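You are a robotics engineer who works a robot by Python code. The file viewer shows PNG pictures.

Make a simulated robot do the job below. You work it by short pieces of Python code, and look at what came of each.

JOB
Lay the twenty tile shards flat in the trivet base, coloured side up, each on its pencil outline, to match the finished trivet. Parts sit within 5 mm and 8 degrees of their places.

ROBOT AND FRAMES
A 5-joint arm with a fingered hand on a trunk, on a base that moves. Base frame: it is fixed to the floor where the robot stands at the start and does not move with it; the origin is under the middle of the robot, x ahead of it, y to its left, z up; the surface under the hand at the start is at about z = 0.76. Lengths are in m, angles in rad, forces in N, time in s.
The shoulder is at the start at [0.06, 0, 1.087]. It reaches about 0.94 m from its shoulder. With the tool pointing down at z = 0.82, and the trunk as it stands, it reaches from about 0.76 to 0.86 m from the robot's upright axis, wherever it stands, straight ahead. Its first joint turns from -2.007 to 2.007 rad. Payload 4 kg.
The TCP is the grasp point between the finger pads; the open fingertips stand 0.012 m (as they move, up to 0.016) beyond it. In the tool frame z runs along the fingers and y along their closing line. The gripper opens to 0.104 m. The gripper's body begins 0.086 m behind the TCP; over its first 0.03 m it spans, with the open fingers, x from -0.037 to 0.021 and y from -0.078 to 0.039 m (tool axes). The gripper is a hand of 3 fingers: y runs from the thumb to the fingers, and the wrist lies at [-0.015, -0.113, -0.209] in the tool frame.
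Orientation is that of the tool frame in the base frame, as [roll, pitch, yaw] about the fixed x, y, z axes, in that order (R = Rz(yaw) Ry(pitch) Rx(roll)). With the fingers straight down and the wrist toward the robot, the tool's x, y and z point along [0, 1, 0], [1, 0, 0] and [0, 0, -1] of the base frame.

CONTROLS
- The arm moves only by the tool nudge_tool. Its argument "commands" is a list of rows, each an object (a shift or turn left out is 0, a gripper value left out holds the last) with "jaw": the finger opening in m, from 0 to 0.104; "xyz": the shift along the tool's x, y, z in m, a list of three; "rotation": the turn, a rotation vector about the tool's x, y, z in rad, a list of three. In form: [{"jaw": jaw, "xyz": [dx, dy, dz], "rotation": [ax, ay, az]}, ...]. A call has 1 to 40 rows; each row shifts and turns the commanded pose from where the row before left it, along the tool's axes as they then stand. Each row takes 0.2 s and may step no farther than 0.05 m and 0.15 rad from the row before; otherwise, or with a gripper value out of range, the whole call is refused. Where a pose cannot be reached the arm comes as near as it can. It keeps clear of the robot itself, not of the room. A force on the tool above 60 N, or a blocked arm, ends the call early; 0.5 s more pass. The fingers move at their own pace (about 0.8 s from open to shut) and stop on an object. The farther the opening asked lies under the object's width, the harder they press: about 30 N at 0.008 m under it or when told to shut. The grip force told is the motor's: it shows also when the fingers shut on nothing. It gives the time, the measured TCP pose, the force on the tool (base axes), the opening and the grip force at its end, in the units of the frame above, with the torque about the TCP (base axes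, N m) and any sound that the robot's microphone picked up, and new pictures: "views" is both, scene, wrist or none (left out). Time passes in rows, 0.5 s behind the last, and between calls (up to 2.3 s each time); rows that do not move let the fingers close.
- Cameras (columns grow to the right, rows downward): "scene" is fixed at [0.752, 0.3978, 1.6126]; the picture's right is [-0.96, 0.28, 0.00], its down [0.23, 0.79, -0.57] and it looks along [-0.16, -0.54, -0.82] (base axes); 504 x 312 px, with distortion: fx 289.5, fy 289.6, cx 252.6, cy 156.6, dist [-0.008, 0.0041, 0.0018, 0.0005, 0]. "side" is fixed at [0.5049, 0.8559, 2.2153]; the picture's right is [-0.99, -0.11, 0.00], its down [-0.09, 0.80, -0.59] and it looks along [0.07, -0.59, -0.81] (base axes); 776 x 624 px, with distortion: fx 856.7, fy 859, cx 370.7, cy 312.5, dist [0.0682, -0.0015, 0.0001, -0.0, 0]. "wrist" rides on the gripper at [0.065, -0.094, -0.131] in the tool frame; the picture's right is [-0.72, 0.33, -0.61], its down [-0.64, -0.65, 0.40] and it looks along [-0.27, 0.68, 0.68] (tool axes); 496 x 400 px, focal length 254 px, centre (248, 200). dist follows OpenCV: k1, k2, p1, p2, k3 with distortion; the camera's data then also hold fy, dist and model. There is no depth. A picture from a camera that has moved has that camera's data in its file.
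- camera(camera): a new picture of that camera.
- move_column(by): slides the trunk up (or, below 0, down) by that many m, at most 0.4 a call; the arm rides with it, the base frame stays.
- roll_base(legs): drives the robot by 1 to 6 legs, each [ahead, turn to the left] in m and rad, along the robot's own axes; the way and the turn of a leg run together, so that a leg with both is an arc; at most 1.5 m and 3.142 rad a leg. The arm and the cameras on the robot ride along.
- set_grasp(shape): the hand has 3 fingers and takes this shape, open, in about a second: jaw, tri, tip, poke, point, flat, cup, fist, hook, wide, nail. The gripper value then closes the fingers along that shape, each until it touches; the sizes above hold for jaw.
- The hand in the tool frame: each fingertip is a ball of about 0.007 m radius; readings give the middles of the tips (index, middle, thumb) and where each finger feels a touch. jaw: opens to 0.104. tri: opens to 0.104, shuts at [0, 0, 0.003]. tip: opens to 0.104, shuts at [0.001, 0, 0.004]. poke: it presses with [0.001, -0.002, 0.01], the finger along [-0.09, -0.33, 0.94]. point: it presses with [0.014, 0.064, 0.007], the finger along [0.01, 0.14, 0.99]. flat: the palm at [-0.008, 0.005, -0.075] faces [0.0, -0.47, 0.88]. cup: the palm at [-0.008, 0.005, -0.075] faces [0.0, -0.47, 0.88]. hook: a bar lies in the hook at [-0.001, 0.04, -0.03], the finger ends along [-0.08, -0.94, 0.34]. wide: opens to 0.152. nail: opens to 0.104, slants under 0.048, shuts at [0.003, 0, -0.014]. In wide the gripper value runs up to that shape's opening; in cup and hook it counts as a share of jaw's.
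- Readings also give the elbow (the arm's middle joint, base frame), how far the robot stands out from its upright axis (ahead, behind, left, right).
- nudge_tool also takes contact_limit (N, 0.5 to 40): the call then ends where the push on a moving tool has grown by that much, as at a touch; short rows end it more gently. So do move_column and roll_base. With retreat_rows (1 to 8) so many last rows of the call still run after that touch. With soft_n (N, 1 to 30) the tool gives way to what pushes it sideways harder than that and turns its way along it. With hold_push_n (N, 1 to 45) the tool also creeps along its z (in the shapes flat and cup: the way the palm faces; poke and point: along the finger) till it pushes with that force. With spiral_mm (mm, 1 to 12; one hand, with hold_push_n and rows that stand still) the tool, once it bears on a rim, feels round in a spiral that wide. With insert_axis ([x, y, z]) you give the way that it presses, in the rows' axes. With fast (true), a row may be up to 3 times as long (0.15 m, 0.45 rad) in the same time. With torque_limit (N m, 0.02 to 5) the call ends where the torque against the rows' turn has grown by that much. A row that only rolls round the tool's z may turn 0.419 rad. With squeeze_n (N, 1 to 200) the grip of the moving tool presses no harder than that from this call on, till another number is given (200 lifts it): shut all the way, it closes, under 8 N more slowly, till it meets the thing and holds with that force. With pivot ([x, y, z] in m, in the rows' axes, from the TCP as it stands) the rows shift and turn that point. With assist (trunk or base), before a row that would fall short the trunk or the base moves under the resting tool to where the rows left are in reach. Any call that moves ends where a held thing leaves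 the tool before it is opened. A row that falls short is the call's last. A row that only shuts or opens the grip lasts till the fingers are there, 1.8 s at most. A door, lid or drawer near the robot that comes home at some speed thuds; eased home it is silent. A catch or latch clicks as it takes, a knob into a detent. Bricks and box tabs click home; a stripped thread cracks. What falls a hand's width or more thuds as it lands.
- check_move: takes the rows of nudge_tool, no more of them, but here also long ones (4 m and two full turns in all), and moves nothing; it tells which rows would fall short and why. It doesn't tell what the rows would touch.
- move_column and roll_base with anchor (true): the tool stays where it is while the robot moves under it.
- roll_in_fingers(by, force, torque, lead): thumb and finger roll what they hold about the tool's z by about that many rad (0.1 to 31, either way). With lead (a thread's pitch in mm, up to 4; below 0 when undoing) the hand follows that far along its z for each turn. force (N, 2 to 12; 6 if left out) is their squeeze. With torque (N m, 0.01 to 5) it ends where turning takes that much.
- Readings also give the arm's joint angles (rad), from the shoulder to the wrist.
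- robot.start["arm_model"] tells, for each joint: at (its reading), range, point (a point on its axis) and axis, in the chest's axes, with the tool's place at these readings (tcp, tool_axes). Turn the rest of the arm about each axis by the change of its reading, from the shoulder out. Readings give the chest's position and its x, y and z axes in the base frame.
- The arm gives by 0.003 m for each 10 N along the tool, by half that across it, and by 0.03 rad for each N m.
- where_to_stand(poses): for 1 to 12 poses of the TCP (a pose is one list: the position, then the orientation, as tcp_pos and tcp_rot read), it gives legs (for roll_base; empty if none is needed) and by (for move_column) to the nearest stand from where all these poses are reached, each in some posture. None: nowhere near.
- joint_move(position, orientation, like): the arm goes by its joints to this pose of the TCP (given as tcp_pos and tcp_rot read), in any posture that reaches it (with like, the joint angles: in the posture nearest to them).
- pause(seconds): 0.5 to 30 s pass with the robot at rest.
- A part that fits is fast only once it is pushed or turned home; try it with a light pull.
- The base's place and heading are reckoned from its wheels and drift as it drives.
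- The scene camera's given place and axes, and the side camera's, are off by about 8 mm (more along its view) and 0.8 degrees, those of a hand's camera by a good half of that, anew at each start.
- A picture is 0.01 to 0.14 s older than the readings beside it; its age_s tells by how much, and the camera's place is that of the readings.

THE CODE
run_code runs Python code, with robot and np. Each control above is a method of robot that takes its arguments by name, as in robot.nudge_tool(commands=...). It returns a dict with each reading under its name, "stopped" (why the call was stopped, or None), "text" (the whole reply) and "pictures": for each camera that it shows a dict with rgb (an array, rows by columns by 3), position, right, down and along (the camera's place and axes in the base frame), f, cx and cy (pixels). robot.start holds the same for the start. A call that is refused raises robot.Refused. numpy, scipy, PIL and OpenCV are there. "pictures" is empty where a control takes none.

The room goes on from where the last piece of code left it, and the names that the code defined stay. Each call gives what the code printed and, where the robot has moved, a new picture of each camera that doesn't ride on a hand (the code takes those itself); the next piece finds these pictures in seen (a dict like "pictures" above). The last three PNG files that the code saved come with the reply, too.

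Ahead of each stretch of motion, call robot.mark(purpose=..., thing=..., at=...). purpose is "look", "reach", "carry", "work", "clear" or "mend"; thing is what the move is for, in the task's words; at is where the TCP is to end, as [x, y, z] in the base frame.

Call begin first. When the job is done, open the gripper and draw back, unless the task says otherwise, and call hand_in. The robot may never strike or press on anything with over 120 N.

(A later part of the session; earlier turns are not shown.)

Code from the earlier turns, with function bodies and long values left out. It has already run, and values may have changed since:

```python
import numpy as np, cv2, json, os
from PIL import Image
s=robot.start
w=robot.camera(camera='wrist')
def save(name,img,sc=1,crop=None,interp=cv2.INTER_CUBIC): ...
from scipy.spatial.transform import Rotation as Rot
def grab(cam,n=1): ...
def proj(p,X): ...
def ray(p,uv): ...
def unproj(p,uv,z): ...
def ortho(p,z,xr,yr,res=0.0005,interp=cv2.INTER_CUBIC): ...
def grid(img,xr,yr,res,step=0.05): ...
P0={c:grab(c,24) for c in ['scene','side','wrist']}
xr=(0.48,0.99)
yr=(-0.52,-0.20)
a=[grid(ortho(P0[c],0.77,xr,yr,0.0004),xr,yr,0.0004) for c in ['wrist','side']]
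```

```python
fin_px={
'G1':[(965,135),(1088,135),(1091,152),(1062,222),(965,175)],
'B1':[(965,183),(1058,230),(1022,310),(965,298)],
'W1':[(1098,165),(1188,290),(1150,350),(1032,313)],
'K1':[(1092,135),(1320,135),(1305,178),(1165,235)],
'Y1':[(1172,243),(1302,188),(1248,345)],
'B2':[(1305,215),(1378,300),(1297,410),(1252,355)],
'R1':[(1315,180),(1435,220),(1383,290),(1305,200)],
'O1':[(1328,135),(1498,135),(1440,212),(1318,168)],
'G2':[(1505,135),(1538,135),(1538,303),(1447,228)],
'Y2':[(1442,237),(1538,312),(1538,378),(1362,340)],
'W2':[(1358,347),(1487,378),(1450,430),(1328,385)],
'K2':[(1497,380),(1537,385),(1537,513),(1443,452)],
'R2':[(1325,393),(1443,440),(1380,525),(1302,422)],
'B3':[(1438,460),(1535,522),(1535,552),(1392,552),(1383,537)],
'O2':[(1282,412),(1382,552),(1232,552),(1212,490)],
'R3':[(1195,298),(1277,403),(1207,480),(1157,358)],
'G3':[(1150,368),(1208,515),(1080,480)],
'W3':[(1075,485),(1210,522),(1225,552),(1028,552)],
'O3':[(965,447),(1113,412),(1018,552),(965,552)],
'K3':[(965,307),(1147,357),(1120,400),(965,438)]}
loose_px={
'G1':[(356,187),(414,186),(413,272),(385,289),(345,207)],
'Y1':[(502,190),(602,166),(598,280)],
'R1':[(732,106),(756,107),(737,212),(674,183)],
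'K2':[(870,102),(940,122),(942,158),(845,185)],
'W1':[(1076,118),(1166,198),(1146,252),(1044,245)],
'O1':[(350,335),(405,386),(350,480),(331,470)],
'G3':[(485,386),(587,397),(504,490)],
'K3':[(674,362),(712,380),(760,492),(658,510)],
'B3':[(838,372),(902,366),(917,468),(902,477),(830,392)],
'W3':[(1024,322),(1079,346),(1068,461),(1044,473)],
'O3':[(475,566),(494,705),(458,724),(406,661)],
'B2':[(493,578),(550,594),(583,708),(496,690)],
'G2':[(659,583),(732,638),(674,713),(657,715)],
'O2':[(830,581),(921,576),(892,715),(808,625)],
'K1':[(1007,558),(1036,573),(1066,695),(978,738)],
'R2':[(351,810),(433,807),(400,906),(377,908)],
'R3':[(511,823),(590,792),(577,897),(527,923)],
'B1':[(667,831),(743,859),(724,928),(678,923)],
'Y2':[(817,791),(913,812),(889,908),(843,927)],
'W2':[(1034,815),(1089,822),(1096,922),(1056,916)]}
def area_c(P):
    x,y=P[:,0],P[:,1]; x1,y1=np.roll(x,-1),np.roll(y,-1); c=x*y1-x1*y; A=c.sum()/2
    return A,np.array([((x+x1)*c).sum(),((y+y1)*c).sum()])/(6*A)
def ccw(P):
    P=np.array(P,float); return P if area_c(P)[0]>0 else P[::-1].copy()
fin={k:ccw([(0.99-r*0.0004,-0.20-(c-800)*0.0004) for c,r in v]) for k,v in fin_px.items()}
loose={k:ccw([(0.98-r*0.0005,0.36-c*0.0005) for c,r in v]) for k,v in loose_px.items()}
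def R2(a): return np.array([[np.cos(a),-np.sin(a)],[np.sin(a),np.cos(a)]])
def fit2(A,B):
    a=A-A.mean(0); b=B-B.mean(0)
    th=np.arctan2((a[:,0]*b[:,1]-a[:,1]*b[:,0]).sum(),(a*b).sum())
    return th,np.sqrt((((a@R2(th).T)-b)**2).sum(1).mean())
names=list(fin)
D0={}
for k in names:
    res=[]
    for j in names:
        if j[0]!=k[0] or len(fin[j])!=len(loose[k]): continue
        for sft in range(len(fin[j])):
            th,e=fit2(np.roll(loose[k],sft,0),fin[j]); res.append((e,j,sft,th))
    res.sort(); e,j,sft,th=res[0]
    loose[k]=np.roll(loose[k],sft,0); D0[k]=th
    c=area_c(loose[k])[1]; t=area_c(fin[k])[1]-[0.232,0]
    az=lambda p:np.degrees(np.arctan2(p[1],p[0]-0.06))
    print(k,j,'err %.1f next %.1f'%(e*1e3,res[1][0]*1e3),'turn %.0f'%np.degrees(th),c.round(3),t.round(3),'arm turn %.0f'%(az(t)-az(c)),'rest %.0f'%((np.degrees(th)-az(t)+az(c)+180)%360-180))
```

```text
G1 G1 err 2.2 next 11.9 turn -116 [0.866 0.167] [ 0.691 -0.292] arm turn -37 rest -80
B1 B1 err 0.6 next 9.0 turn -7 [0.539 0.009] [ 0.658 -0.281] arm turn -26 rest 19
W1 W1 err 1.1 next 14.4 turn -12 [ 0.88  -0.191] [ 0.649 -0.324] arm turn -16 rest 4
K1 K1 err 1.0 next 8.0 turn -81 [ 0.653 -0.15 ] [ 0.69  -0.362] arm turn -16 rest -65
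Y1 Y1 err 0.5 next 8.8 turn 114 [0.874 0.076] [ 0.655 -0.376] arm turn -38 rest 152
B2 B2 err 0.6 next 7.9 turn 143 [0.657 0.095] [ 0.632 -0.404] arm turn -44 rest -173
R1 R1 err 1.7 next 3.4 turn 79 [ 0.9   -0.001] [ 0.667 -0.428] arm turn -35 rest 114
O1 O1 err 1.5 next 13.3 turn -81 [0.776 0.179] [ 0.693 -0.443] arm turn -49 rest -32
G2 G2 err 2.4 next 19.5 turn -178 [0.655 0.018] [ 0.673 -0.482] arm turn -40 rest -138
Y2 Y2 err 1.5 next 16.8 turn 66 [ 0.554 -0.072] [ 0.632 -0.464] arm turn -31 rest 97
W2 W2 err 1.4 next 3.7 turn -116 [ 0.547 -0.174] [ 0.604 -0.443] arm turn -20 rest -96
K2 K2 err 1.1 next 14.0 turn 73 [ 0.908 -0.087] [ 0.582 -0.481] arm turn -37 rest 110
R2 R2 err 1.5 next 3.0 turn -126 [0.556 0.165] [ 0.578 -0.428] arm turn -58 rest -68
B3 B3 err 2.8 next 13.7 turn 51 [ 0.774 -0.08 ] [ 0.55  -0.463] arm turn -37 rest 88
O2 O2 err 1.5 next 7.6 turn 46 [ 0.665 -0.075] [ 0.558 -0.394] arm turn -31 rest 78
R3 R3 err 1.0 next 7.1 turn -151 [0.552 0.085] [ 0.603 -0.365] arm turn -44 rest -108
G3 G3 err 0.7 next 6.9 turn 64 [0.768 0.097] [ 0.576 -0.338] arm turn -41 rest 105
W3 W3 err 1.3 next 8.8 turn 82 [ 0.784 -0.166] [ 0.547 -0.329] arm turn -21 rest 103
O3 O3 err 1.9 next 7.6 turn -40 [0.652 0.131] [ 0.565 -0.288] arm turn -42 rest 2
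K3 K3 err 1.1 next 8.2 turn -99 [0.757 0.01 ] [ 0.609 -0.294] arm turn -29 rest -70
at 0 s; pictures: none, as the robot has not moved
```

```python
from scipy.optimize import least_squares
am=robot.start['arm_model']
q0=np.array(am['at']); JP=np.array(am['point']); JA=np.array(am['axis']); JR=np.array(am['range'])
act=[0,1,3,5,6]
Rt0=np.array(am['tool_axes']); 
def rpy2R(r): return Rot.from_euler('xyz',r).as_matrix()
def R2rpy(R): return Rot.from_matrix(R).as_euler('xyz')
print(rpy2R(robot.start['tcp_rot']).round(4)); print(Rt0)
def T_of(R,p):
    T=np.eye(4); T[:3,:3]=R; T[:3,3]=p; return T
def pose(r): return T_of(rpy2R(r['tcp_rot']),r['tcp_pos'])
def ortho_R(R):
    u,_,v=np.linalg.svd(R); return u@v
for nm,c in (('cols',Rt0),('rows',Rt0.T)): print(nm,np.abs(c-rpy2R(robot.start['tcp_rot'])).max())
# room points
def tri(ps,uvs):
    A=np.zeros((3,3)); b=np.zeros(3)
    for p,uv in zip(ps,uvs):
        d=ray(p,np.array(uv,float)); d/=np.linalg.norm(d); M=np.eye(3)-np.outer(d,d); A+=M; b+=M@p['position']
    return np.linalg.solve(A,b)
S,C=P0['side'],P0['scene']
print('wood corner',tri([S,C],[(1136/2,1065/2),(1224/3,712/3)]))
print('grey corner',tri([S,C],[(841/2,1024/2),(975/3,779/3)]))
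print('column foot front right',tri([S,C],[(1272/2,955/2),(1105/3,565/3)]))
for nm,uv in [('easel leg',(1195/3,247/3)),('easel2',(1180/3,175/3)),('far',(1040/3,3/3)),('wallfoot',(680/3,50/3)),('r',(1500/3,630/3))]: print(nm,unproj(C,np.array(uv),0.0))
for nm,uv in [('wallfoot',(940/2,22/2)),('wallfoot',(1540/2,58/2))]: print(nm,unproj(S,np.array(uv),0.0))
for z in (0.1,0.2,0.3): print(z,[unproj(S,np.array(uv)/2,z).round(3) for uv in [(1003,1020),(1060,915),(1150,882),(1478,1180)]])
for z in (0.85,0.9,0.95,1.0): print(z,'sill',unproj(S,np.array((222,1075))/2,z).round(3),unproj(S,np.array((515,150))/2,z).round(3),unproj(C,np.array((408,900))/3,z).round(3),unproj(C,np.array((368,200))/3,z).round(3),unproj(P0['wrist'],np.array((420,0))/2,z).round(3),unproj(P0['wrist'],np.array((640,175))/2,z).round(3))
```

```text
[[ 5.595e-01  8.288e-01  2.900e-03]
 [ 8.288e-01 -5.595e-01  5.300e-03]
 [ 6.000e-03 -6.000e-04 -1.000e+00]]
[[ 0.561   0.8278  0.0061]
 [ 0.8278 -0.5611  0.    ]
 [ 0.0035  0.005  -1.    ]]
cols 0.005592642887367465
rows 0.0015915169302196386
wood corner [0.23087779 0.24622413 0.7777237 ]
grey corner [0.48901457 0.2357017  0.77028932]
column foot front right [-0.03707942 -0.13388855  0.26259667]
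easel leg [-0.91222301 -1.04510357  0.        ]
easel2 [-1.04310159e+00 -1.33329766e+00  2.22044605e-16]
far [-1.09295496e+00 -2.33864191e+00  2.22044605e-16]
wallfoot [ 0.21968383 -2.39527172  0.        ]
r [-0.87625583  0.11915086  0.        ]
wallfoot [ 0.44246324 -2.38091778  0.        ]
wallfoot [-0.78489748 -2.37049936  0.        ]
0.1 [array([ 0.268, -0.088,  0.1  ]), array([ 0.194, -0.248,  0.1  ]), array([ 0.072, -0.312,  0.1  ]), array([-0.308,  0.048,  0.1  ])]
0.2 [array([ 0.279, -0.044,  0.2  ]), array([ 0.209, -0.196,  0.2  ]), array([ 0.092, -0.257,  0.2  ]), array([-0.269,  0.086,  0.2  ])]
0.3 [array([0.29 , 0.001, 0.3  ]), array([ 0.223, -0.144,  0.3  ]), array([ 0.113, -0.202,  0.3  ]), array([-0.231,  0.124,  0.3  ])]
0.85 sill [0.989 0.364 0.85 ] [ 0.973 -0.823  0.85 ] [0.989 0.216 0.85 ] [ 0.993 -0.68   0.85 ] [ 1.315 -0.468  0.85 ] [ 1.263 -0.922  0.85 ]
0.9 sill [0.972 0.382 0.9  ] [ 0.956 -0.762  0.9  ] [0.974 0.228 0.9  ] [ 0.977 -0.609  0.9  ] [ 1.187 -0.428  0.9  ] [ 1.144 -0.807  0.9  ]
0.95 sill [0.954 0.4   0.95 ] [ 0.939 -0.7    0.95 ] [0.958 0.24  0.95 ] [ 0.961 -0.539  0.95 ] [ 1.06  -0.389  0.95 ] [ 1.025 -0.692  0.95 ]
1.0 sill [0.936 0.418 1.   ] [ 0.922 -0.639  1.   ] [0.943 0.252 1.   ] [ 0.945 -0.468  1.   ] [ 0.933 -0.349  1.   ] [ 0.907 -0.577  1.   ]
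at 0 s; pictures: none, as the robot has not moved
```

```python
TCP0=T_of(ortho_R(Rt0.T),am['tcp'])
JA=np.array([a/np.linalg.norm(a) if np.linalg.norm(a)>0 else a for a in JA])
def fk_chest(q5):
    T=np.eye(4)
    for i,j in enumerate(act):
        R=Rot.from_rotvec(JA[j]*(q5[i]-q0[j])).as_matrix()
        T=T@T_of(R,JP[j]-R@JP[j])
    return T@TCP0
def chestT(r): return T_of(np.array(r['chest axes']).T,r['chest position'])
def q5of(r): return np.array(r['joint angles'])[act]
print(TCP0, 'roll axis in tool',TCP0[:3,:3].T@JA[6],'wrist in tool',TCP0[:3,:3].T@(JP[5]-TCP0[:3,3]),TCP0[:3,:3].T@(JP[6]-TCP0[:3,3]))
LOG=[]
def show(r,keys=('stopped','time_s','tcp_pos','tcp_rot','wrist_force','ft_torque','gripper_width','gripper_force','fingertips','joint angles','chest position','robot x, y, heading')):
    print('; '.join('%s %s'%(k,r.get(k)) for k in keys))
robot.mark(purpose='reach',thing='tile shards',at=[0.5867,-0.3329,1.0193])
r=robot.set_grasp(shape='tip'); last=r
print(r['text'])
W=grab('wrist',12)
save('w1.png',W['rgb'],2)
S1=grab('side',8); C1=grab('scene',8)
save('h1.png',np.hstack([cv2.resize(S1['rgb'][105:205,355:465],None,fx=7,fy=7,interpolation=cv2.INTER_CUBIC),cv2.resize(C1['rgb'][10:80,205:285],None,fx=10,fy=10,interpolation=cv2.INTER_CUBIC)]))
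```

```text
[[ 5.61031158e-01  8.27787448e-01  3.46123943e-03  5.87400000e-01]
 [ 8.27772200e-01 -5.61041833e-01  5.02462197e-03 -3.32700000e-01]
 [ 6.10121912e-03  4.61482949e-05 -9.99981386e-01 -6.75000000e-02]
 [ 0.00000000e+00  0.00000000e+00  0.00000000e+00  1.00000000e+00]] roll axis in tool [3.26749501e-06 6.01779958e-01 7.98661932e-01] wrist in tool [-0.01515065 -0.11352621 -0.20930157] [-0.01508661 -0.07140117 -0.1533982 ]
time_s: 0.9
tcp_pos: [0.5867, -0.3329, 1.0193]
tcp_rot: [-3.141, -0.006, 0.977]
wrist_force: [0.3, -0.1, 0.0]
ft_torque: [0.0, 0.01, 0.01]
gripper_width: 0.0984
gripper_force: 0.0
shape: tip
fingertips: [[0.001, 0.0579, 0.0033], [-0.0082, -0.003, -0.0418], [-0.0003, -0.0587, 0.0018]]
joint angles: [0.588, 0.461, 0.0, 1.637, 0.0, 0.398, 0.01]
elbow: [0.2127, -0.1041, 1.373]
trunk travel left (down, up): [-0.6, 0.39]
robot x, y, heading: [-0.0013, -0.002, -0.002]
stands out: [0.647, 0.286, 0.326, 0.376]
chest position: [-0.0, 0.0003, 1.0873]
chest axes: [[1.0, 0.0, 0.0], [0.0, 1.0, 0.0], [0.0, 0.0, 1.0]]
wrist noise 1.9325616608456277
side noise 1.069741926744233
scene noise 1.0812970469609173
at 1 s; pictures: scene, side, w1.png, h1.png
```

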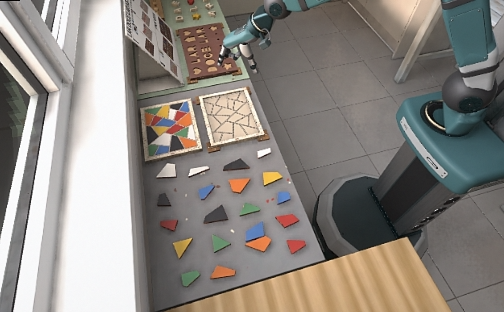

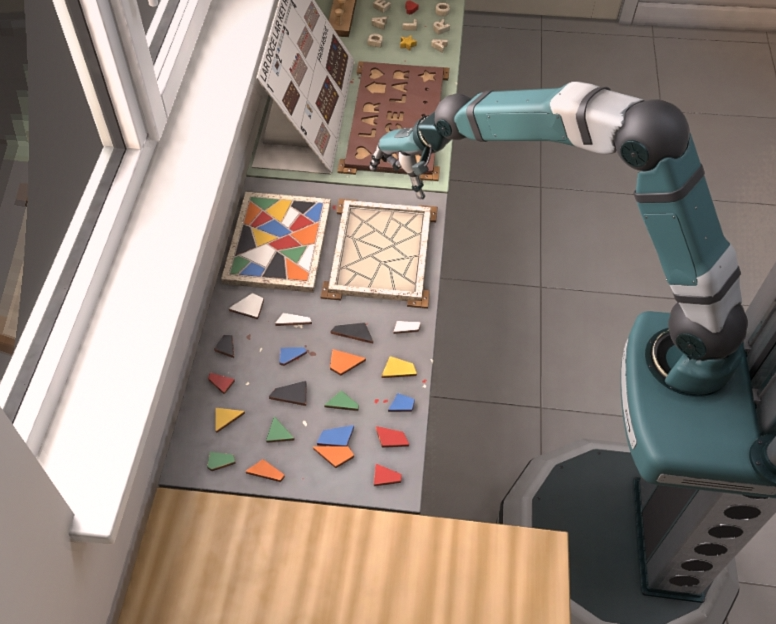

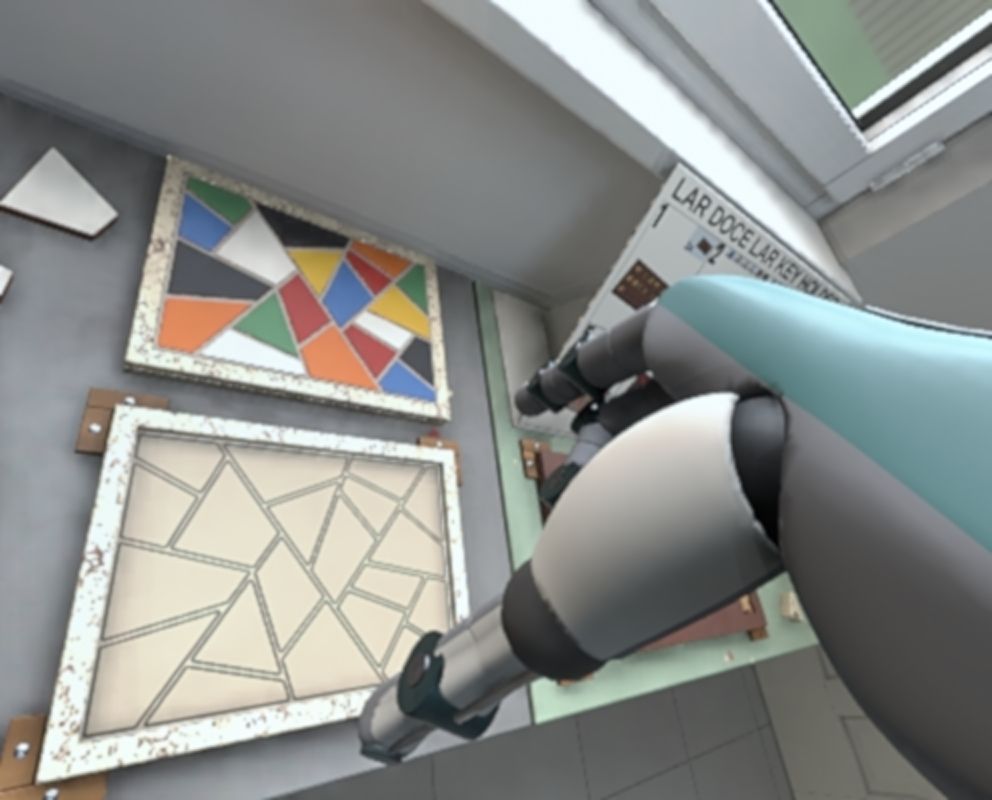

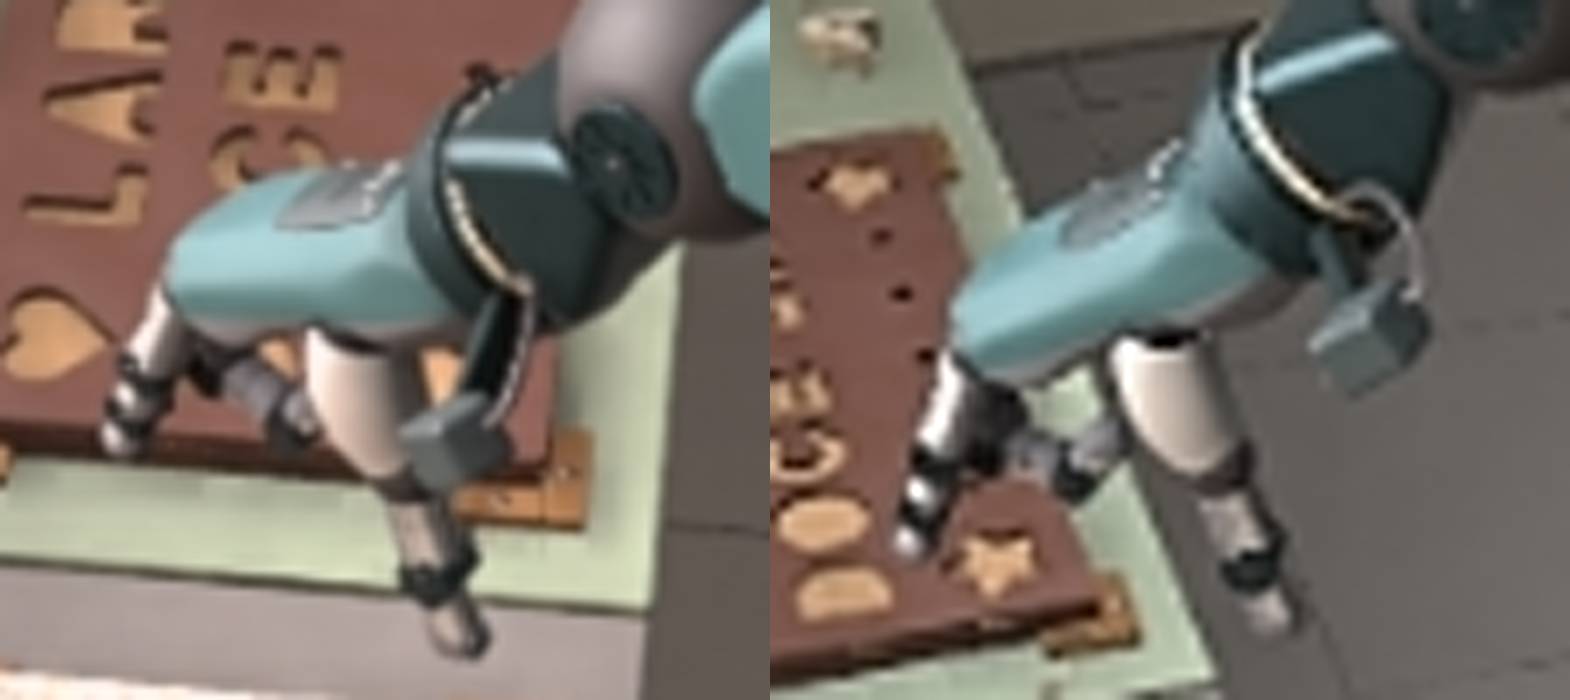

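```python
Tt=pose(last)
def camT(p): return T_of(ortho_R(np.stack([p['right'],p['down'],p['along']],1)),p['position'])
HE0=np.linalg.inv(Tt)@camT(W); print(HE0)
def ball_outline(p,c,rad,n=40):
    d=c-p['position']; L=np.linalg.norm(d); d=d/L
    u=np.cross(d,[0.3,0.5,0.8]); u/=np.linalg.norm(u); v=np.cross(d,u)
    t=np.linspace(0,2*np.pi,n)
    rr=rad*np.sqrt(1-(rad/L)**2)
    return proj(p,c-d*rad*rad/L+rr*(np.cos(t)[:,None]*u+np.sin(t)[:,None]*v))
def zoom(img,crop,sc,polys=(),cols=None,pts=()):
    x0,y0,x1,y1=crop
    im=np.clip(cv2.resize(np.ascontiguousarray(img[y0:y1,x0:x1]).astype(np.float32),None,fx=sc,fy=sc,interpolation=cv2.INTER_CUBIC),0,255).astype(np.uint8)
    for i,P in enumerate(polys):
        Q=((np.asarray(P)-[x0,y0]+0.5)*sc-0.5)
        cv2.polylines(im,[np.round(Q*16).astype(np.int32)],True,(255,0,255) if cols is None else cols[i],1,cv2.LINE_AA,4)
    for q in pts:
        q=((np.asarray(q)-[x0,y0]+0.5)*sc-0.5); cv2.circle(im,(int(q[0]*16),int(q[1]*16)),20,(0,255,0),-1,cv2.LINE_AA,4)
    return im
tips=[Tt[:3,:3]@np.array(t)+Tt[:3,3] for t in last['fingertips']]
pl=[ball_outline(W,t,0.007) for t in tips]
g=255*(W['rgb']/255)**0.6
save('tips.png',np.hstack([zoom(g,(165,300,265,400),8,pl),zoom(g,(240,160,340,260),8,pl)]))
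```

```text
[[-0.72067518 -0.63883987 -0.26927849  0.06479647]
 [ 0.32414547 -0.65384643  0.68367723 -0.09311343]
 [-0.61282705  0.40542381  0.67828795 -0.13225844]
 [ 0.          0.          0.          1.        ]]
at 1 s; pictures: tips.png
```

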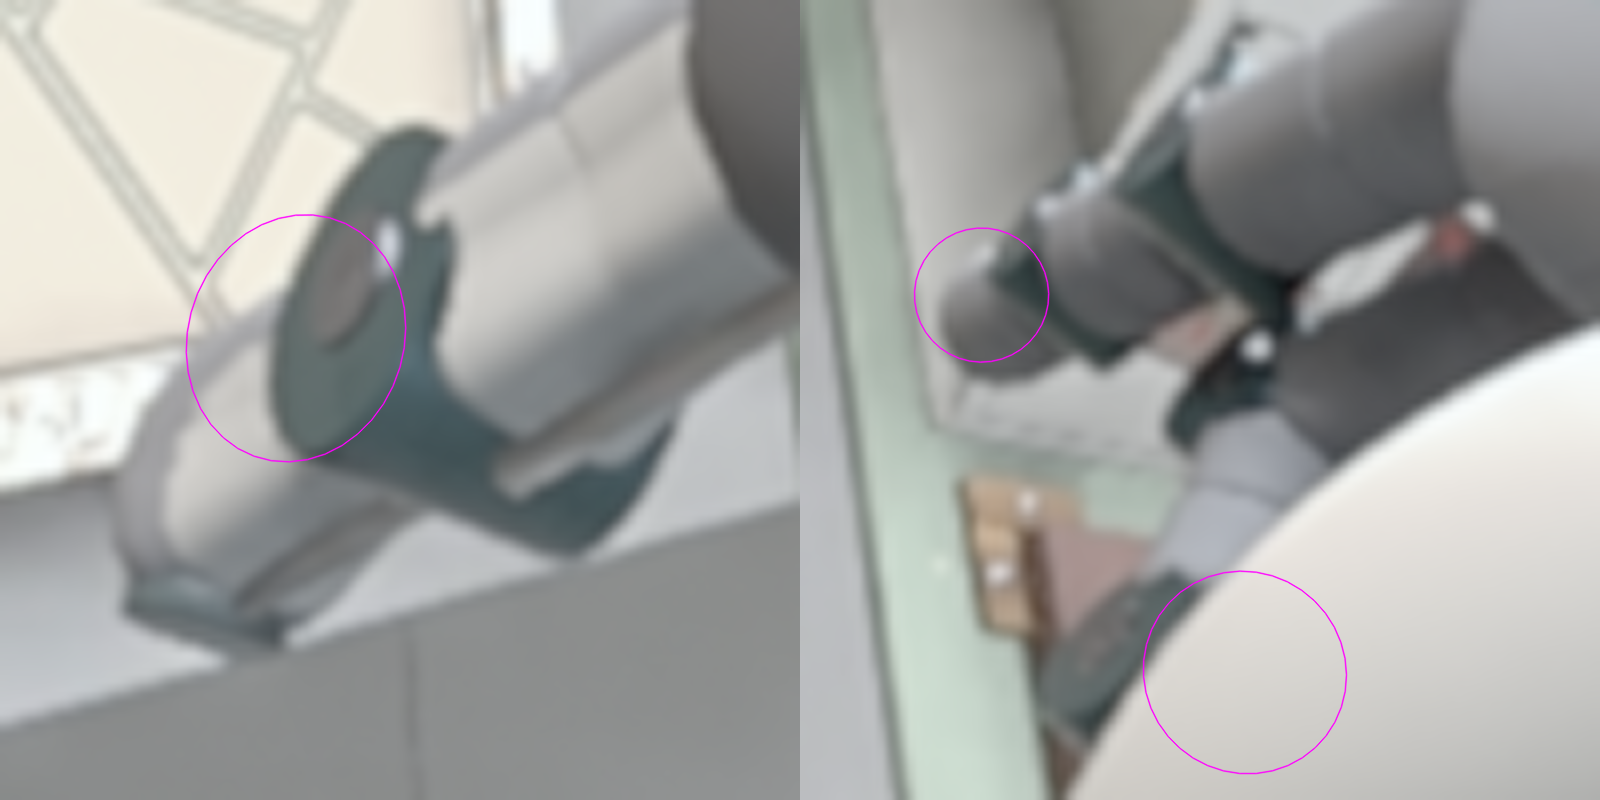

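```python
from scipy.special import erf
cut_px={'A':((1090,135),(1385,548)),'B':((1195,292),(1022,552)),'C':((965,302),(1152,355)),'D':((1095,157),(1027,313)),'E':((965,179),(1061,226)),
'F':((965,442),(1117,405)),'G':((1153,360),(1228,552)),'H':((1077,483),(1210,519)),'I':((1209,486),(1280,406)),'J':((1298,416),(1501,135)),
'K':((1250,350),(1323,135)),'L':((1168,239),(1305,183)),'M':((1303,207),(1381,296)),'N':((1316,173),(1440,217)),'O':((1445,230),(1538,307)),
'P':((1358,343),(1538,381)),'Q':((1492,378),(1380,532)),'R':((1326,388),(1447,436)),'S':((1440,455),(1537,518)),
't':((961,130),(1541,130)),'b':((961,556),(1541,556)),'l':((961,130),(961,556)),'r':((1541,130),(1541,556))}
cells={'G1':'tADEl','B1':'EDCl','W1':'ABCD','K1':'tKLA','Y1':'LKA','B2':'MJAK','R1':'NJMK','O1':'tJNK','G2':'trOJ','Y2':'OrPJ','W2':'PQRJ','K2':'PrSQ','R2':'RQAJ','B3':'SrbAQ','O2':'AbGI','R3':'AIGB','G3':'GHB','W3':'HGbB','O3':'FBbl','K3':'CBFl'}
cells={k:v[::-1] for k,v in cells.items()}
FC=np.array([0.99-343*0.0004,-0.20-451*0.0004])
LN=list(cut_px)
lines0={}
for k,(a,b) in cut_px.items():
    a=np.array([0.99-a[1]*0.0004,-0.20-(a[0]-800)*0.0004])-FC; b=np.array([0.99-b[1]*0.0004,-0.20-(b[0]-800)*0.0004])-FC
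    d=(b-a)/np.linalg.norm(b-a); n=np.array([-d[1],d[0]]); lines0[k]=np.array([np.arctan2(n[1],n[0]),n@a])
SG={k:[np.sign(np.array([np.cos(lines0[l][0]),np.sin(lines0[l][0])])@(area_c(fin[k])[1]-FC)-lines0[l][1]) for l in cells[k]] for k in cells}
def cellpoly(k,lines,g):
    # vertex i joins line i-1 and line i; edge i (vertex i -> i+1) lies on line i
    L=np.array([lines[l] for l in cells[k]]); n=np.stack([np.cos(L[:,0]),np.sin(L[:,0])],1); d=L[:,1]+g*np.array(SG[k])
    n0=np.roll(n,1,0); d0=np.roll(d,1); det=n0[:,0]*n[:,1]-n0[:,1]*n[:,0]
    return np.stack([(d0*n[:,1]-d*n0[:,1])/det,(n0[:,0]*d-n[:,0]*d0)/det],1)
M={'lines':{k:v.copy() for k,v in lines0.items()},'g':0.0015,'gl':0.0015,'zt':0.763,'th':0.006,'zf':0.771,'zfin':0.777,
   'base':np.array([FC[0]-0.232,FC[1],0.0]),'fin':np.array([FC[0],FC[1],0.0])}
CEN={k:area_c(cellpoly(k,lines0,0.0015))[1] for k in cells}
SP={}
for k in names:
    A=cellpoly(k,lines0,0.0015)-CEN[k]; assert area_c(A)[0]>0,k
    e,th,s_=min((fit2(A,np.roll(loose[k],s,0))[::-1]+(s,) for s in range(len(A))))
    t=loose[k].mean(0)-R2(th)@A.mean(0); SP[k]=np.array([t[0],t[1],th])
    print(k,round(e*1e3,1),round(-np.degrees(th)),end='; ')
def w3(P,pose,z):
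    Q=P@R2(pose[2]).T+pose[:2]; return np.c_[Q,np.full(len(Q),z)]
# first alignment by hand-picked corners of the finished trivet and loose shards
def setcam(p,T):
    p=dict(p); p['right'],p['down'],p['along'],p['position']=T[:3,0],T[:3,1],T[:3,2],T[:3,3]; return p
def dT(v): return T_of(Rot.from_rotvec(v[3:6]).as_matrix(),v[:3])
def overlay(p,crop,sc,M=M,SP=SP,outl=True):
    pl=[]
    for k in names:
        A=cellpoly(k,M['lines'],M['g'])
        pl.append(proj(p,w3(A,M['fin'],M['zfin'])))
        if outl: pl.append(proj(p,w3(cellpoly(k,M['lines'],M['gl']),M['base'],M['zf'])))
        if k in SP:
            X=w3(A-CEN[k],SP[k],M['zt']+M['th'])
            if ((X-p['position'])@p['along']).min()>0.03: pl.append(proj(p,X))
    return zoom(p['rgb'],crop,sc,[q for q in pl if np.abs(q).max()<3000])
save('ov1.png',overlay(P0['side'],(190,185,450,500),4))
save('ov2.png',overlay(W,(0,50,260,400),4))
save('ov3.png',overlay(P0['scene'],(130,80,320,300),5))
```

```text
G1 1.9 -115; B1 0.8 -7; W1 2.4 -12; K1 1.5 -81; Y1 0.9 114; B2 1.2 143; R1 0.9 79; O1 1.7 -81; G2 2.3 -179; Y2 2.4 66; W2 1.8 -115; K2 1.0 73; R2 2.2 -127; B3 2.7 51; O2 0.8 47; R3 1.6 -152; G3 1.7 63; W3 1.3 82; O3 1.7 -40; K3 1.0 -100;
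at 1 s; pictures: ov1.png, ov2.png, ov3.png
```

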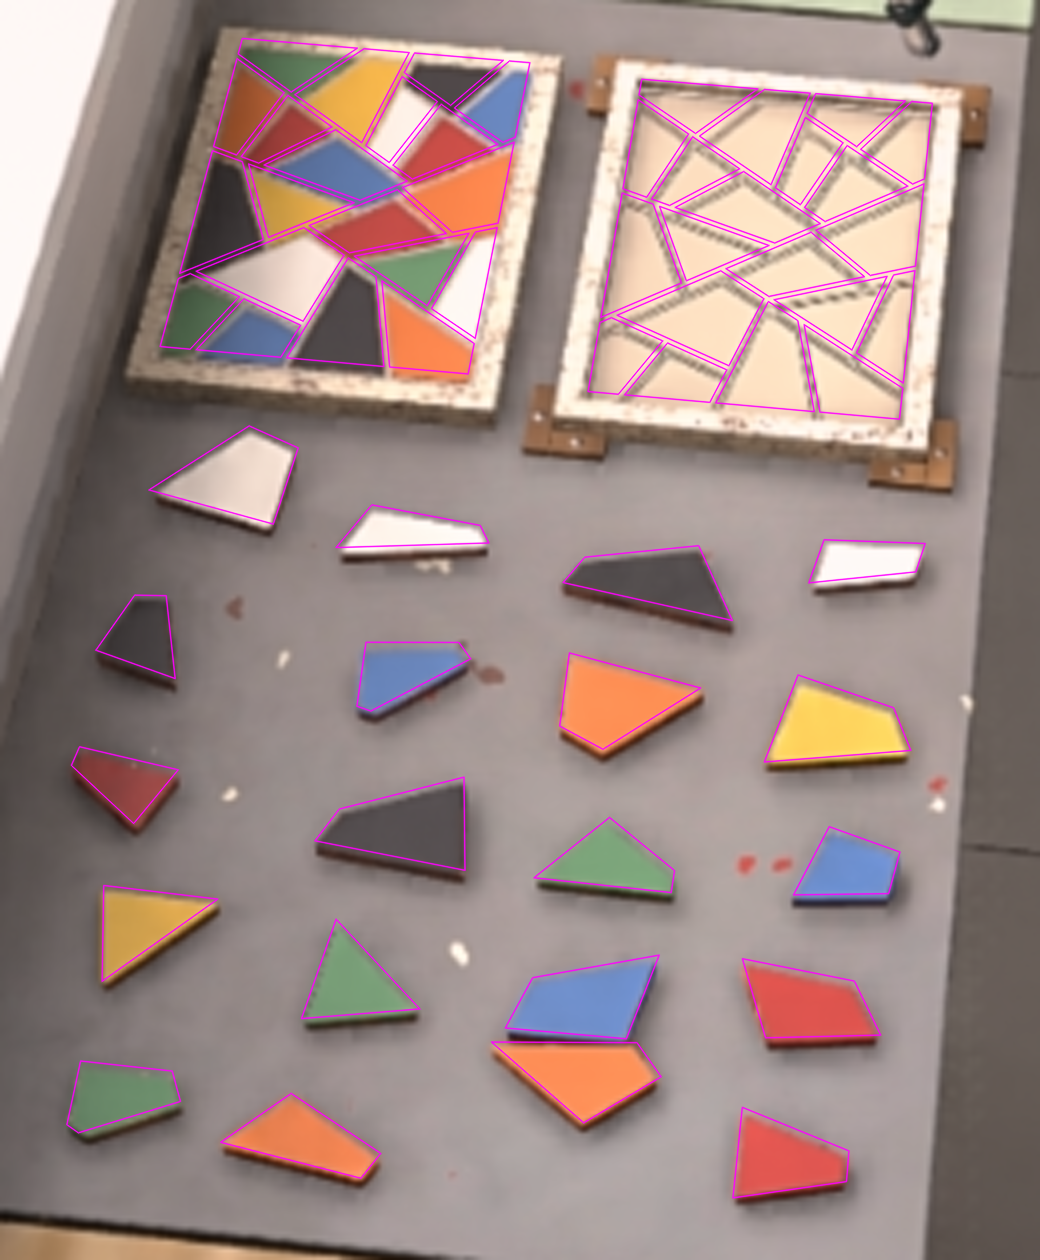

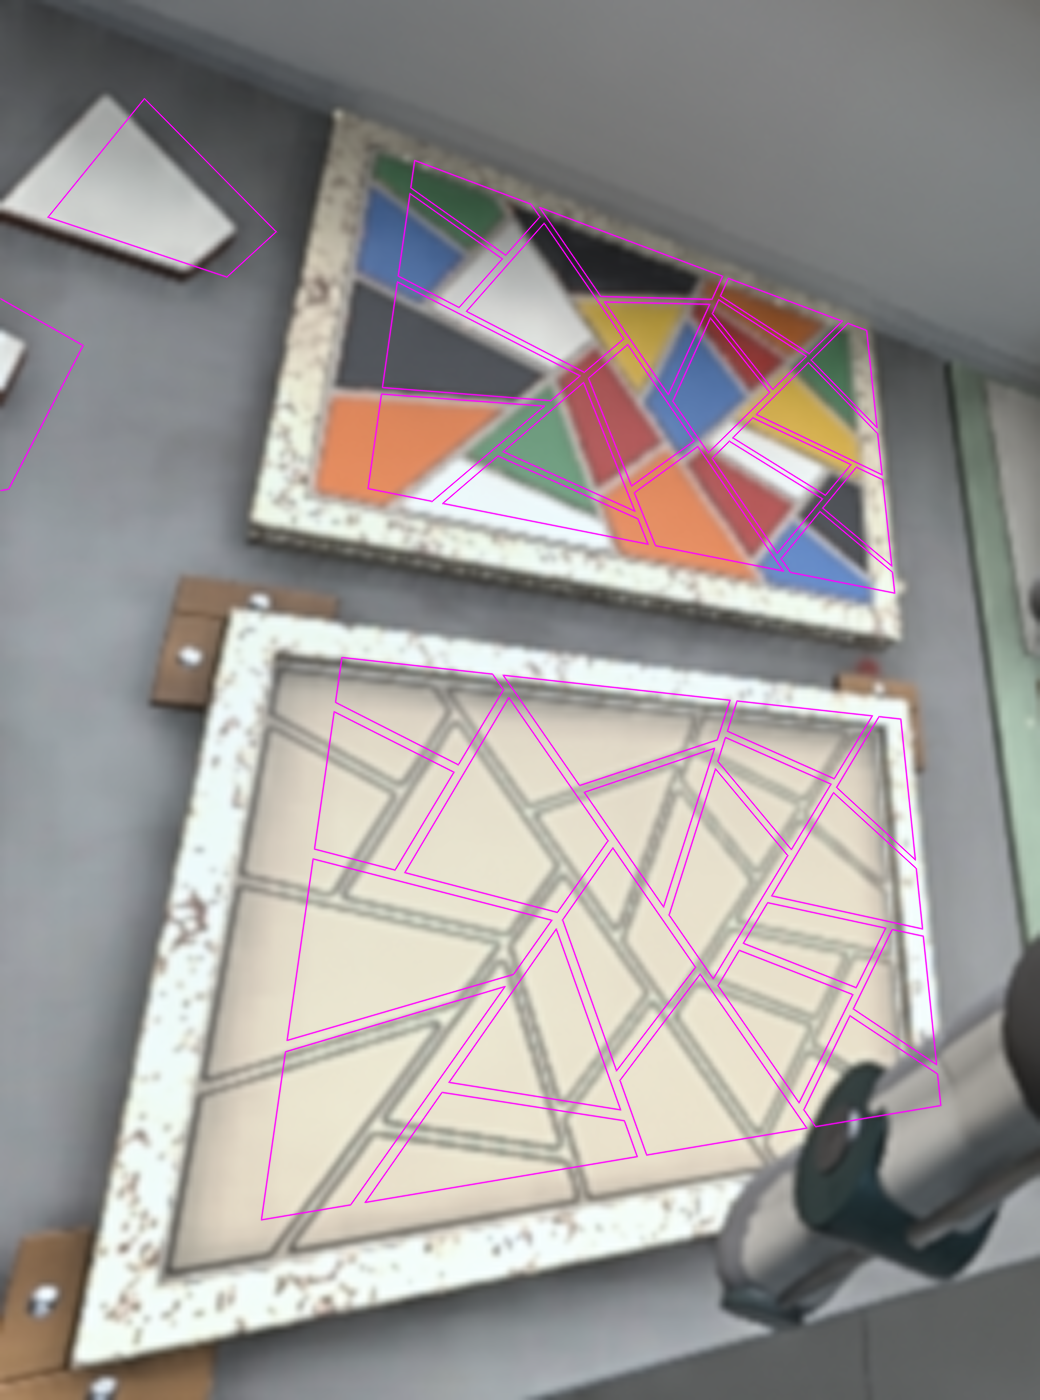

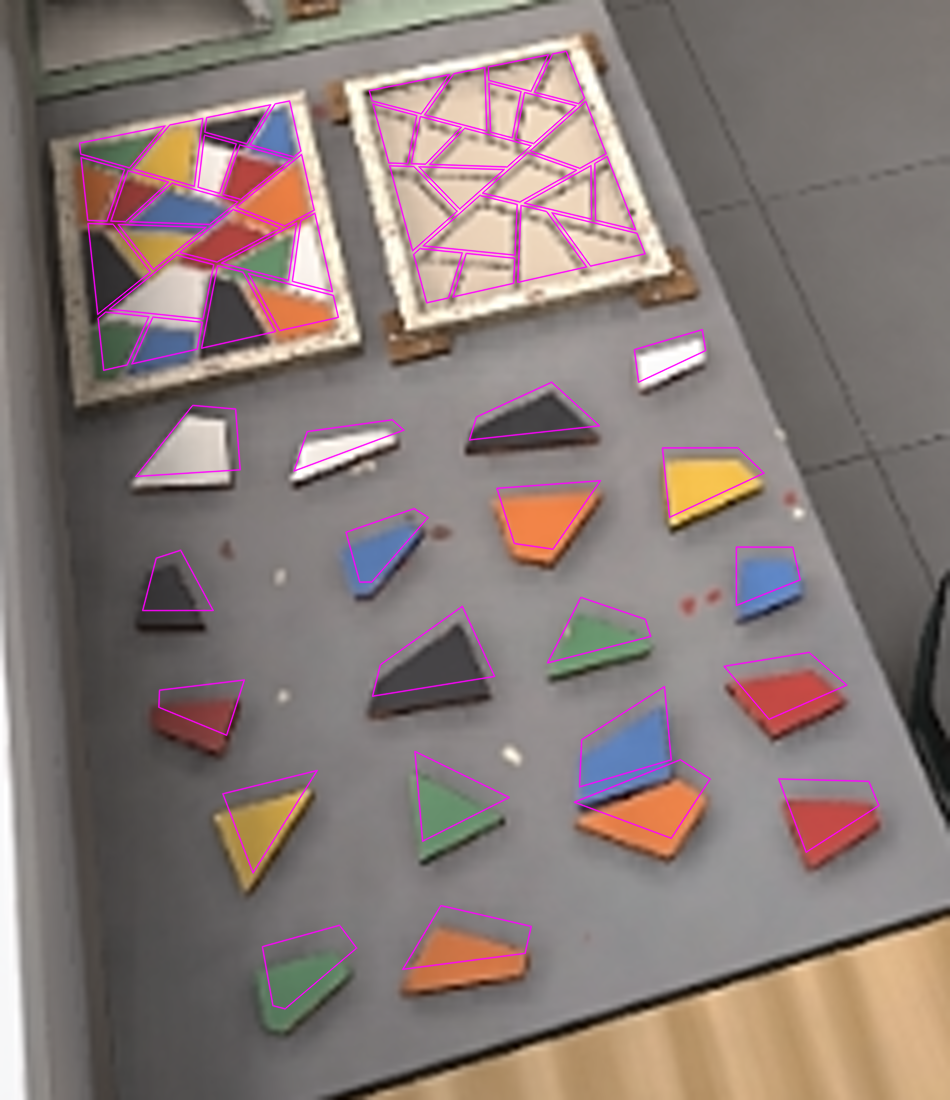

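```python
import copy
from scipy.sparse import lil_matrix
def cut_segments(lines):
    segs=[]
    polys={k:cellpoly(k,lines,0.0) for k in cells}
    for l in LN:
        if l in 'tblr': continue
        n=np.array([np.cos(lines[l][0]),np.sin(lines[l][0])]); d=np.array([-n[1],n[0]])
        own=[(k,cells[k].index(l)) for k in cells if l in cells[k]]
        for k1,i1 in own:
            for k2,i2 in own:
                if SG[k1][i1]>0 and SG[k2][i2]<0:
                    a=sorted([polys[k1][i1]@d,polys[k1][(i1+1)%len(polys[k1])]@d]); b=sorted([polys[k2][i2]@d,polys[k2][(i2+1)%len(polys[k2])]@d])
                    lo,hi=max(a[0],b[0]),min(a[1],b[1])
                    if hi-lo>0.016: segs.append((l,lo,hi,k1,k2))
    return segs
def Phi(x): return 0.5*(1+erf(x/1.41421356))
def fit_profile(img,mask,A,B,offA,offB,groups,sig,m_lo=3.0,m_hi=3.0,prior=None,freesig=False,it=6):
    # A,B: pixel ends of the reference line; offsets along n (left normal in picture); returns the moved ends
    L=np.linalg.norm(B-A)
    if L<3: return None
    d=(B-A)/L; n=np.array([-d[1],d[0]]); H,Wd=img.shape[:2]
    offA=np.array(offA,float); offB=np.array(offB,float)
    ext=max(np.abs(offA).max(),np.abs(offB).max())+max(m_lo,m_hi)+1
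    lo=np.maximum(np.floor(np.minimum(A,B)-ext),2).astype(int); hi=np.minimum(np.ceil(np.maximum(A,B)+ext),[Wd-3,H-3]).astype(int)
    if (hi<=lo).any(): return None
    xx,yy=np.meshgrid(np.arange(lo[0],hi[0]+1),np.arange(lo[1],hi[1]+1)); xx=xx.ravel(); yy=yy.ravel()
    t=((xx-A[0])*d[0]+(yy-A[1])*d[1])/L; s=(xx-A[0])*n[0]+(yy-A[1])*n[1]
    off=offA[None]*(1-t[:,None])+offB[None]*t[:,None]
    sel=(t>=0)&(t<=1)&(s>=off[:,0]-m_lo)&(s<=off[:,-1]+m_hi)
    if sel.sum()<12: return None
    # drop stretches where any pixel is masked or outside
    nb=max(int(L/2),1); tb=np.clip((t*nb).astype(int),0,nb-1)
    okb=np.ones(nb,bool)
    if mask is not None: okb[np.unique(tb[sel&mask[yy,xx]])]=False
    tc=(np.arange(nb)+0.5)/nb
    for e_ in (offA[0]-m_lo,offA[-1]+m_hi):
        q=A+tc[:,None]*(B-A)+e_*n; okb&=(q[:,0]>2)&(q[:,0]<Wd-3)&(q[:,1]>2)&(q[:,1]<H-3)
    sel&=okb[tb]
    if sel.sum()<12: return None
    t,s,off=t[sel],s[sel],off[sel]; I=img[yy[sel],xx[sel]].astype(float)
    t0,t1=t.min(),t.max(); Lv=(t1-t0)*L
    if Lv<3: return None
    u=(t-(t0+t1)/2)/(t1-t0); ng=max(groups)+1
    G=np.zeros((len(groups),ng)); G[np.arange(len(groups)),groups]=1
    x=np.zeros(2); w=np.ones(len(t)); sg=sig
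    for i in range(it):
        z=(s[:,None]-off-x[0]-x[1]*u[:,None])/sg; C=Phi(z); D=np.exp(-z*z/2)/2.5066/sg
        one=np.ones((len(t),1)); zero=0*one
        Bm=(np.hstack([one,C])-np.hstack([C,zero]))@G; dB=-(np.hstack([zero,D])-np.hstack([D,zero]))@G
        Bx=np.hstack([Bm,Bm[:,[groups[0]]]*u[:,None],Bm[:,[groups[-1]]]*u[:,None]])
        N=Bx.T@(Bx*w[:,None]); rhs=Bx.T@(I*w[:,None]); N+=np.eye(len(N))*1e-6; N[-1,-1]+=0.3; N[-2,-2]+=0.3
        if prior is not None:
            gi,col,pw=prior; N[gi,gi]+=pw*Lv; rhs[gi]+=pw*Lv*np.array(col)
        c=np.linalg.solve(N,rhs); res=I-Bx@c; J0=dB@c[:ng]
        Js=[J0,J0*u[:,None]]
        if freesig: Js.append(-(np.hstack([zero,D*z])-np.hstack([D*z,zero]))@G@c[:ng])
        Js=[J-Bx@np.linalg.solve(N,Bx.T@(J*w[:,None])) for J in Js]
        Hh=np.array([[(a*b*w[:,None]).sum() for b in Js] for a in Js]); gg=np.array([(a*res*w[:,None]).sum() for a in Js])
        st=np.linalg.solve(Hh+np.eye(len(Js))*(1e-3*Hh[0,0]+1e-6),gg); st=np.clip(st,-0.8,0.8); x+=st[:2]
        if freesig: sg=float(np.clip(sg+st[2],0.4,2.5))
        e=np.sqrt((res**2).mean(1)); sc=max(np.median(e)*2.5,5); w=1/(1+(e/sc)**2) if i>=2 else w
    rms=np.sqrt((w*e*e).sum()/w.sum()); se=rms/np.sqrt(Hh[0,0]/3+1e-9)*1.5
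    pts=np.array([A+((t0+t1)/2+uu*(t1-t0))*(B-A)+(x[0]+x[1]*uu)*n for uu in (-0.29,0.29)])
    return dict(pts=pts,se=se,rms=rms,L=Lv,shift=x.copy(),col=c[:ng],sig=sg)
def pxoff(p,X,Y,A,B):
    d=(B-A)/np.linalg.norm(B-A); n=np.array([-d[1],d[0]]); q=proj(p,np.array([X,Y])); return (q[0]-A)@n,(q[1]-B)@n
def front(p,X): return ((np.asarray(X)-p['position'])@p['along']).min()>0.04
def meas_cut(p,mask,M,which,seg,sig,freesig=False,trim=0.005):
    l,lo,hi,k1,k2=seg; a,dd=M['lines'][l]; n=np.array([np.cos(a),np.sin(a)]); d=np.array([-n[1],n[0]])
    z=M['zf'] if which=='base' else M['zfin']
    E=np.array([n*dd+d*(lo+trim),n*dd+d*(hi-trim)]); X=w3(E,M[which],z)
    if not front(p,X): return None
    A,B=proj(p,X)
    if np.abs([A,B]).max()>2500: return None
    o=np.array(pxoff(p,*w3(E+n*0.001,M[which],z),A,B)); o=np.abs(o)*1000
    if which=='base':
        lw=M.get('lw',0.0008); g=M['gl']; offs=np.array([-g-lw/2,-g+lw/2,g-lw/2,g+lw/2]); gr=[0,1,0,1,0]
    else: offs=np.array([-M['g'],M['g']]); gr=[0,1,2]
    m=fit_profile(p['rgb'],mask,A,B,offs*o[0],offs*o[1],gr,sig,2.5,2.5,freesig=freesig)
    if m is not None: m['f']=(which,l); m['ppm']=o.mean()/1000
    return m
def shardT(sp,z): return T_of(Rot.from_euler('z',sp[2]).as_matrix(),[sp[0],sp[1],z])
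def shape(k,M): return cellpoly(k,M['lines'],M['g'])-CEN[k]
def ap(T,P):
    P=np.asarray(P,float)
    if P.shape[-1]==2: P=np.c_[P,np.zeros(len(P))]
    return P@T[:3,:3].T+T[:3,3]
SIDECOL=np.array([60.,35,28])
def meas_shard(p,mask,M,k,T,sig,freesig=False,m_out=2.5,m_in=2.5,skip=()):
    # T: pose of the shard's top face
    S=shape(k,M); X=ap(T,S); out=[]
    if not front(p,X): return out
    uv=proj(p,X)
    if np.abs(uv).max()>1500: return out
    cen=uv.mean(0); nv=len(S)
    for i in range(nv):
        if i in skip: continue
        j=(i+1)%nv; Lp=np.linalg.norm(uv[j]-uv[i])
        def ang(a,b,c):
            u=uv[a]-uv[b]; v=uv[c]-uv[b]; return np.arccos(np.clip(u@v/np.linalg.norm(u)/np.linalg.norm(v),-1,1))
        tr=[1.5+max(0,(m_in+1)/np.tan(min(ang(*x),1.5))) for x in ((i-1,i,j),(i,j,(j+1)%nv))]
        if Lp-sum(tr)<3: continue
        E=np.array([X[i]+(X[j]-X[i])*tr[0]/Lp,X[j]+(X[i]-X[j])*tr[1]/Lp]); A,B=proj(p,E)
        n=np.array([-(B-A)[1],(B-A)[0]])
        if (cen-A)@n>0: E=E[::-1]; A,B=B,A
        w=np.array(pxoff(p,*(E-T[:3,2]*M['th']),A,B))
        if w.min()>0.3:
            if w.min()>5: m=fit_profile(p['rgb'],mask,A,B,[0],[0],[0,1],sig,m_in,min(m_out,w.min()-2.5),freesig=freesig)
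            else: m=fit_profile(p['rgb'],mask,A,B,[0,w[0]],[0,w[1]],[0,1,2],sig,m_in,m_out,prior=(1,SIDECOL,0.05),freesig=freesig)
        else: m=fit_profile(p['rgb'],mask,A,B,[0],[0],[0,1],sig,m_in,m_out,freesig=freesig)
        if m is not None: m['f']=('shard',k,i); m['w']=w.mean(); out.append(m)
    return out
# rough start for the cameras from hand-read corners
def corner(which,k,l1,l2,M):
    c=cells[k]
    for i in range(len(c)):
        if {c[i-1],c[i]}=={l1,l2}: v=cellpoly(k,M['lines'],M['g'])[i]
    if which=='loose': return w3((v-CEN[k])[None],SP[k],M['zt']+M['th'])[0]
    return w3(v[None],M[which],M['zf'] if which=='base' else M['zfin'])[0]
fz=lambda o,s,x,y:np.array([(x+0.5)/s-0.5+o[0],(y+0.5)/s-0.5+o[1]])
ow,os_,oc=(0,50),(190,185),(130,80)
obs={'wrist':[(('fin','G1','t','l'),fz(ow,4,378,153)),(('fin','O3','b','l'),fz(ow,4,317,491)),(('fin','B3','b','r'),fz(ow,4,872,600)),(('fin','G2','t','r'),fz(ow,4,849,333)),
 (('base','O3','b','l'),fz(ow,4,170,1273)),(('base','G1','t','l'),fz(ow,4,276,672)),(('base','G2','t','r'),fz(ow,4,878,733)),(('base','W1','A','D'),fz(ow,4,455,722)),(('base','O2','b','G'),fz(ow,4,587,1197)),(('base','B2','A','J'),fz(ow,4,676,1004)),
 (('loose','W1','A','D'),fz(ow,4,106,94)),(('loose','W1','A','B'),fz(ow,4,236,229))],
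'side':[(('fin','G1','t','l'),fz(os_,4,160,353)),(('fin','O3','b','l'),fz(os_,4,466,380)),(('fin','B3','b','r'),fz(os_,4,530,72)),(('fin','G2','t','r'),fz(os_,4,241,48)),
 (('base','W1','A','D'),fz(os_,4,622,328)),(('base','B2','A','J'),fz(os_,4,820,232)),(('base','G3','B','G'),fz(os_,4,778,311)),(('base','R2','A','Q'),fz(os_,4,903,196)),
 (('loose','W1','A','D'),fz(os_,4,154,494)),(('loose','R2','R','Q'),fz(os_,4,734,1200)),(('loose','Y1','A','L'),fz(os_,4,103,891)),(('loose','Y2','P','J'),fz(os_,4,767,765))],
'scene':[(('fin','G1','t','l'),fz(oc,5,97,382)),(('fin','O3','b','l'),fz(oc,5,337,326)),(('fin','B3','b','r'),fz(oc,5,287,106)),(('fin','G2','t','r'),fz(oc,5,75,148)),
 (('loose','W1','A','D'),fz(oc,5,131,486)),(('loose','R2','R','Q'),fz(oc,5,812,867)),(('loose','Y1','A','L'),fz(oc,5,214,817)),(('loose','Y2','P','J'),fz(oc,5,671,523))]}
V0={'wrist':W,'side':P0['side'],'scene':P0['scene']}
def rough(x,ret=False):
    m=copy.deepcopy(M); m['fin']=M['fin']+x[18:21]; m['base']=M['base']+x[21:24]; m['zfin']+=x[24]; m['zf']+=x[25]; m['zt']+=x[26]; r=[]
    for i,c in enumerate(obs):
        p=setcam(V0[c],camT(V0[c])@dT(x[6*i:6*i+6]))
        for f,uv in obs[c]:
            X=corner(*f,m)+(np.r_[x[27:29],0] if f[0]=='loose' else 0); r+=list((proj(p,X)-uv)/0.7)
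        s=0.6 if c=='wrist' else 1
        r+=list(x[6*i:6*i+3]/0.008/s)+list(x[6*i+3:6*i+6]/0.014/s)
    r+=[(m['zf']-m['zt']-0.008)/0.003,(m['zfin']-m['zf']-0.006)/0.002]
    return m if ret else np.array(r)
o=least_squares(rough,np.zeros(29),loss='soft_l1',x_scale=0.01); print(o.x.round(4)); print((rough(o.x)*0.7).round(1))
Mr=rough(o.x,True); CAL={c:o.x[6*i:6*i+6].copy() for i,c in enumerate(obs)}; SPr={k:v+np.r_[o.x[27:29],0] for k,v in SP.items()}
Vc={c:setcam(V0[c],camT(V0[c])@dT(CAL[c])) for c in V0}
save('ov1.png',overlay(Vc['side'],(190,185,450,500),3,Mr,SPr))
save('ov2.png',overlay(Vc['wrist'],(0,50,260,400),3,Mr,SPr))
save('ov3.png',overlay(Vc['scene'],(130,80,320,300),4,Mr,SPr))
```

```text
[ 0.0019 -0.0016  0.002   0.0062 -0.0041 -0.0017  0.0004  0.005  -0.012
 -0.0004  0.0007  0.0025  0.0039  0.0006  0.0056 -0.0011  0.0014  0.0023
 -0.0035  0.0147 -0.004  -0.0052  0.0168  0.0028  0.0035  0.0033  0.0031
 -0.003   0.0115]
[-0.   0.3 -0.  -0.2  0.2  0.3  0.  -0.2  0.1  0.1  0.   0.1 -1.  -0.
  0.1 -2.2  1.6 -0.2 -1.8  0.9 -0.5 -0.2  0.8  0.2  0.3 -0.2  0.3  0.5
 -0.3 -0.1 -0.2  0.4  0.2  0.6 -0.2 -0.4  0.2 -0.5 -0.6 -0.3  0.5  0.4
 -0.4 -0.2  1.6 -0.1 -1.1  0.1  0.2  0.1  0.7 -0.2 -0.5 -0.   0.   0.4
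 -1.1 -0.   0.   0.1  0.  -0.3 -0.2  0.2 -0.   0.  -0.3  0.2 -0.2 -0.
 -0.   0.2  0.9 -1.4  0.1  0.6  0.3  0.1  0.5 -0.1  0.1  0.1  0.1  0.1]
at 1 s; pictures: ov1.png, ov2.png, ov3.png
```

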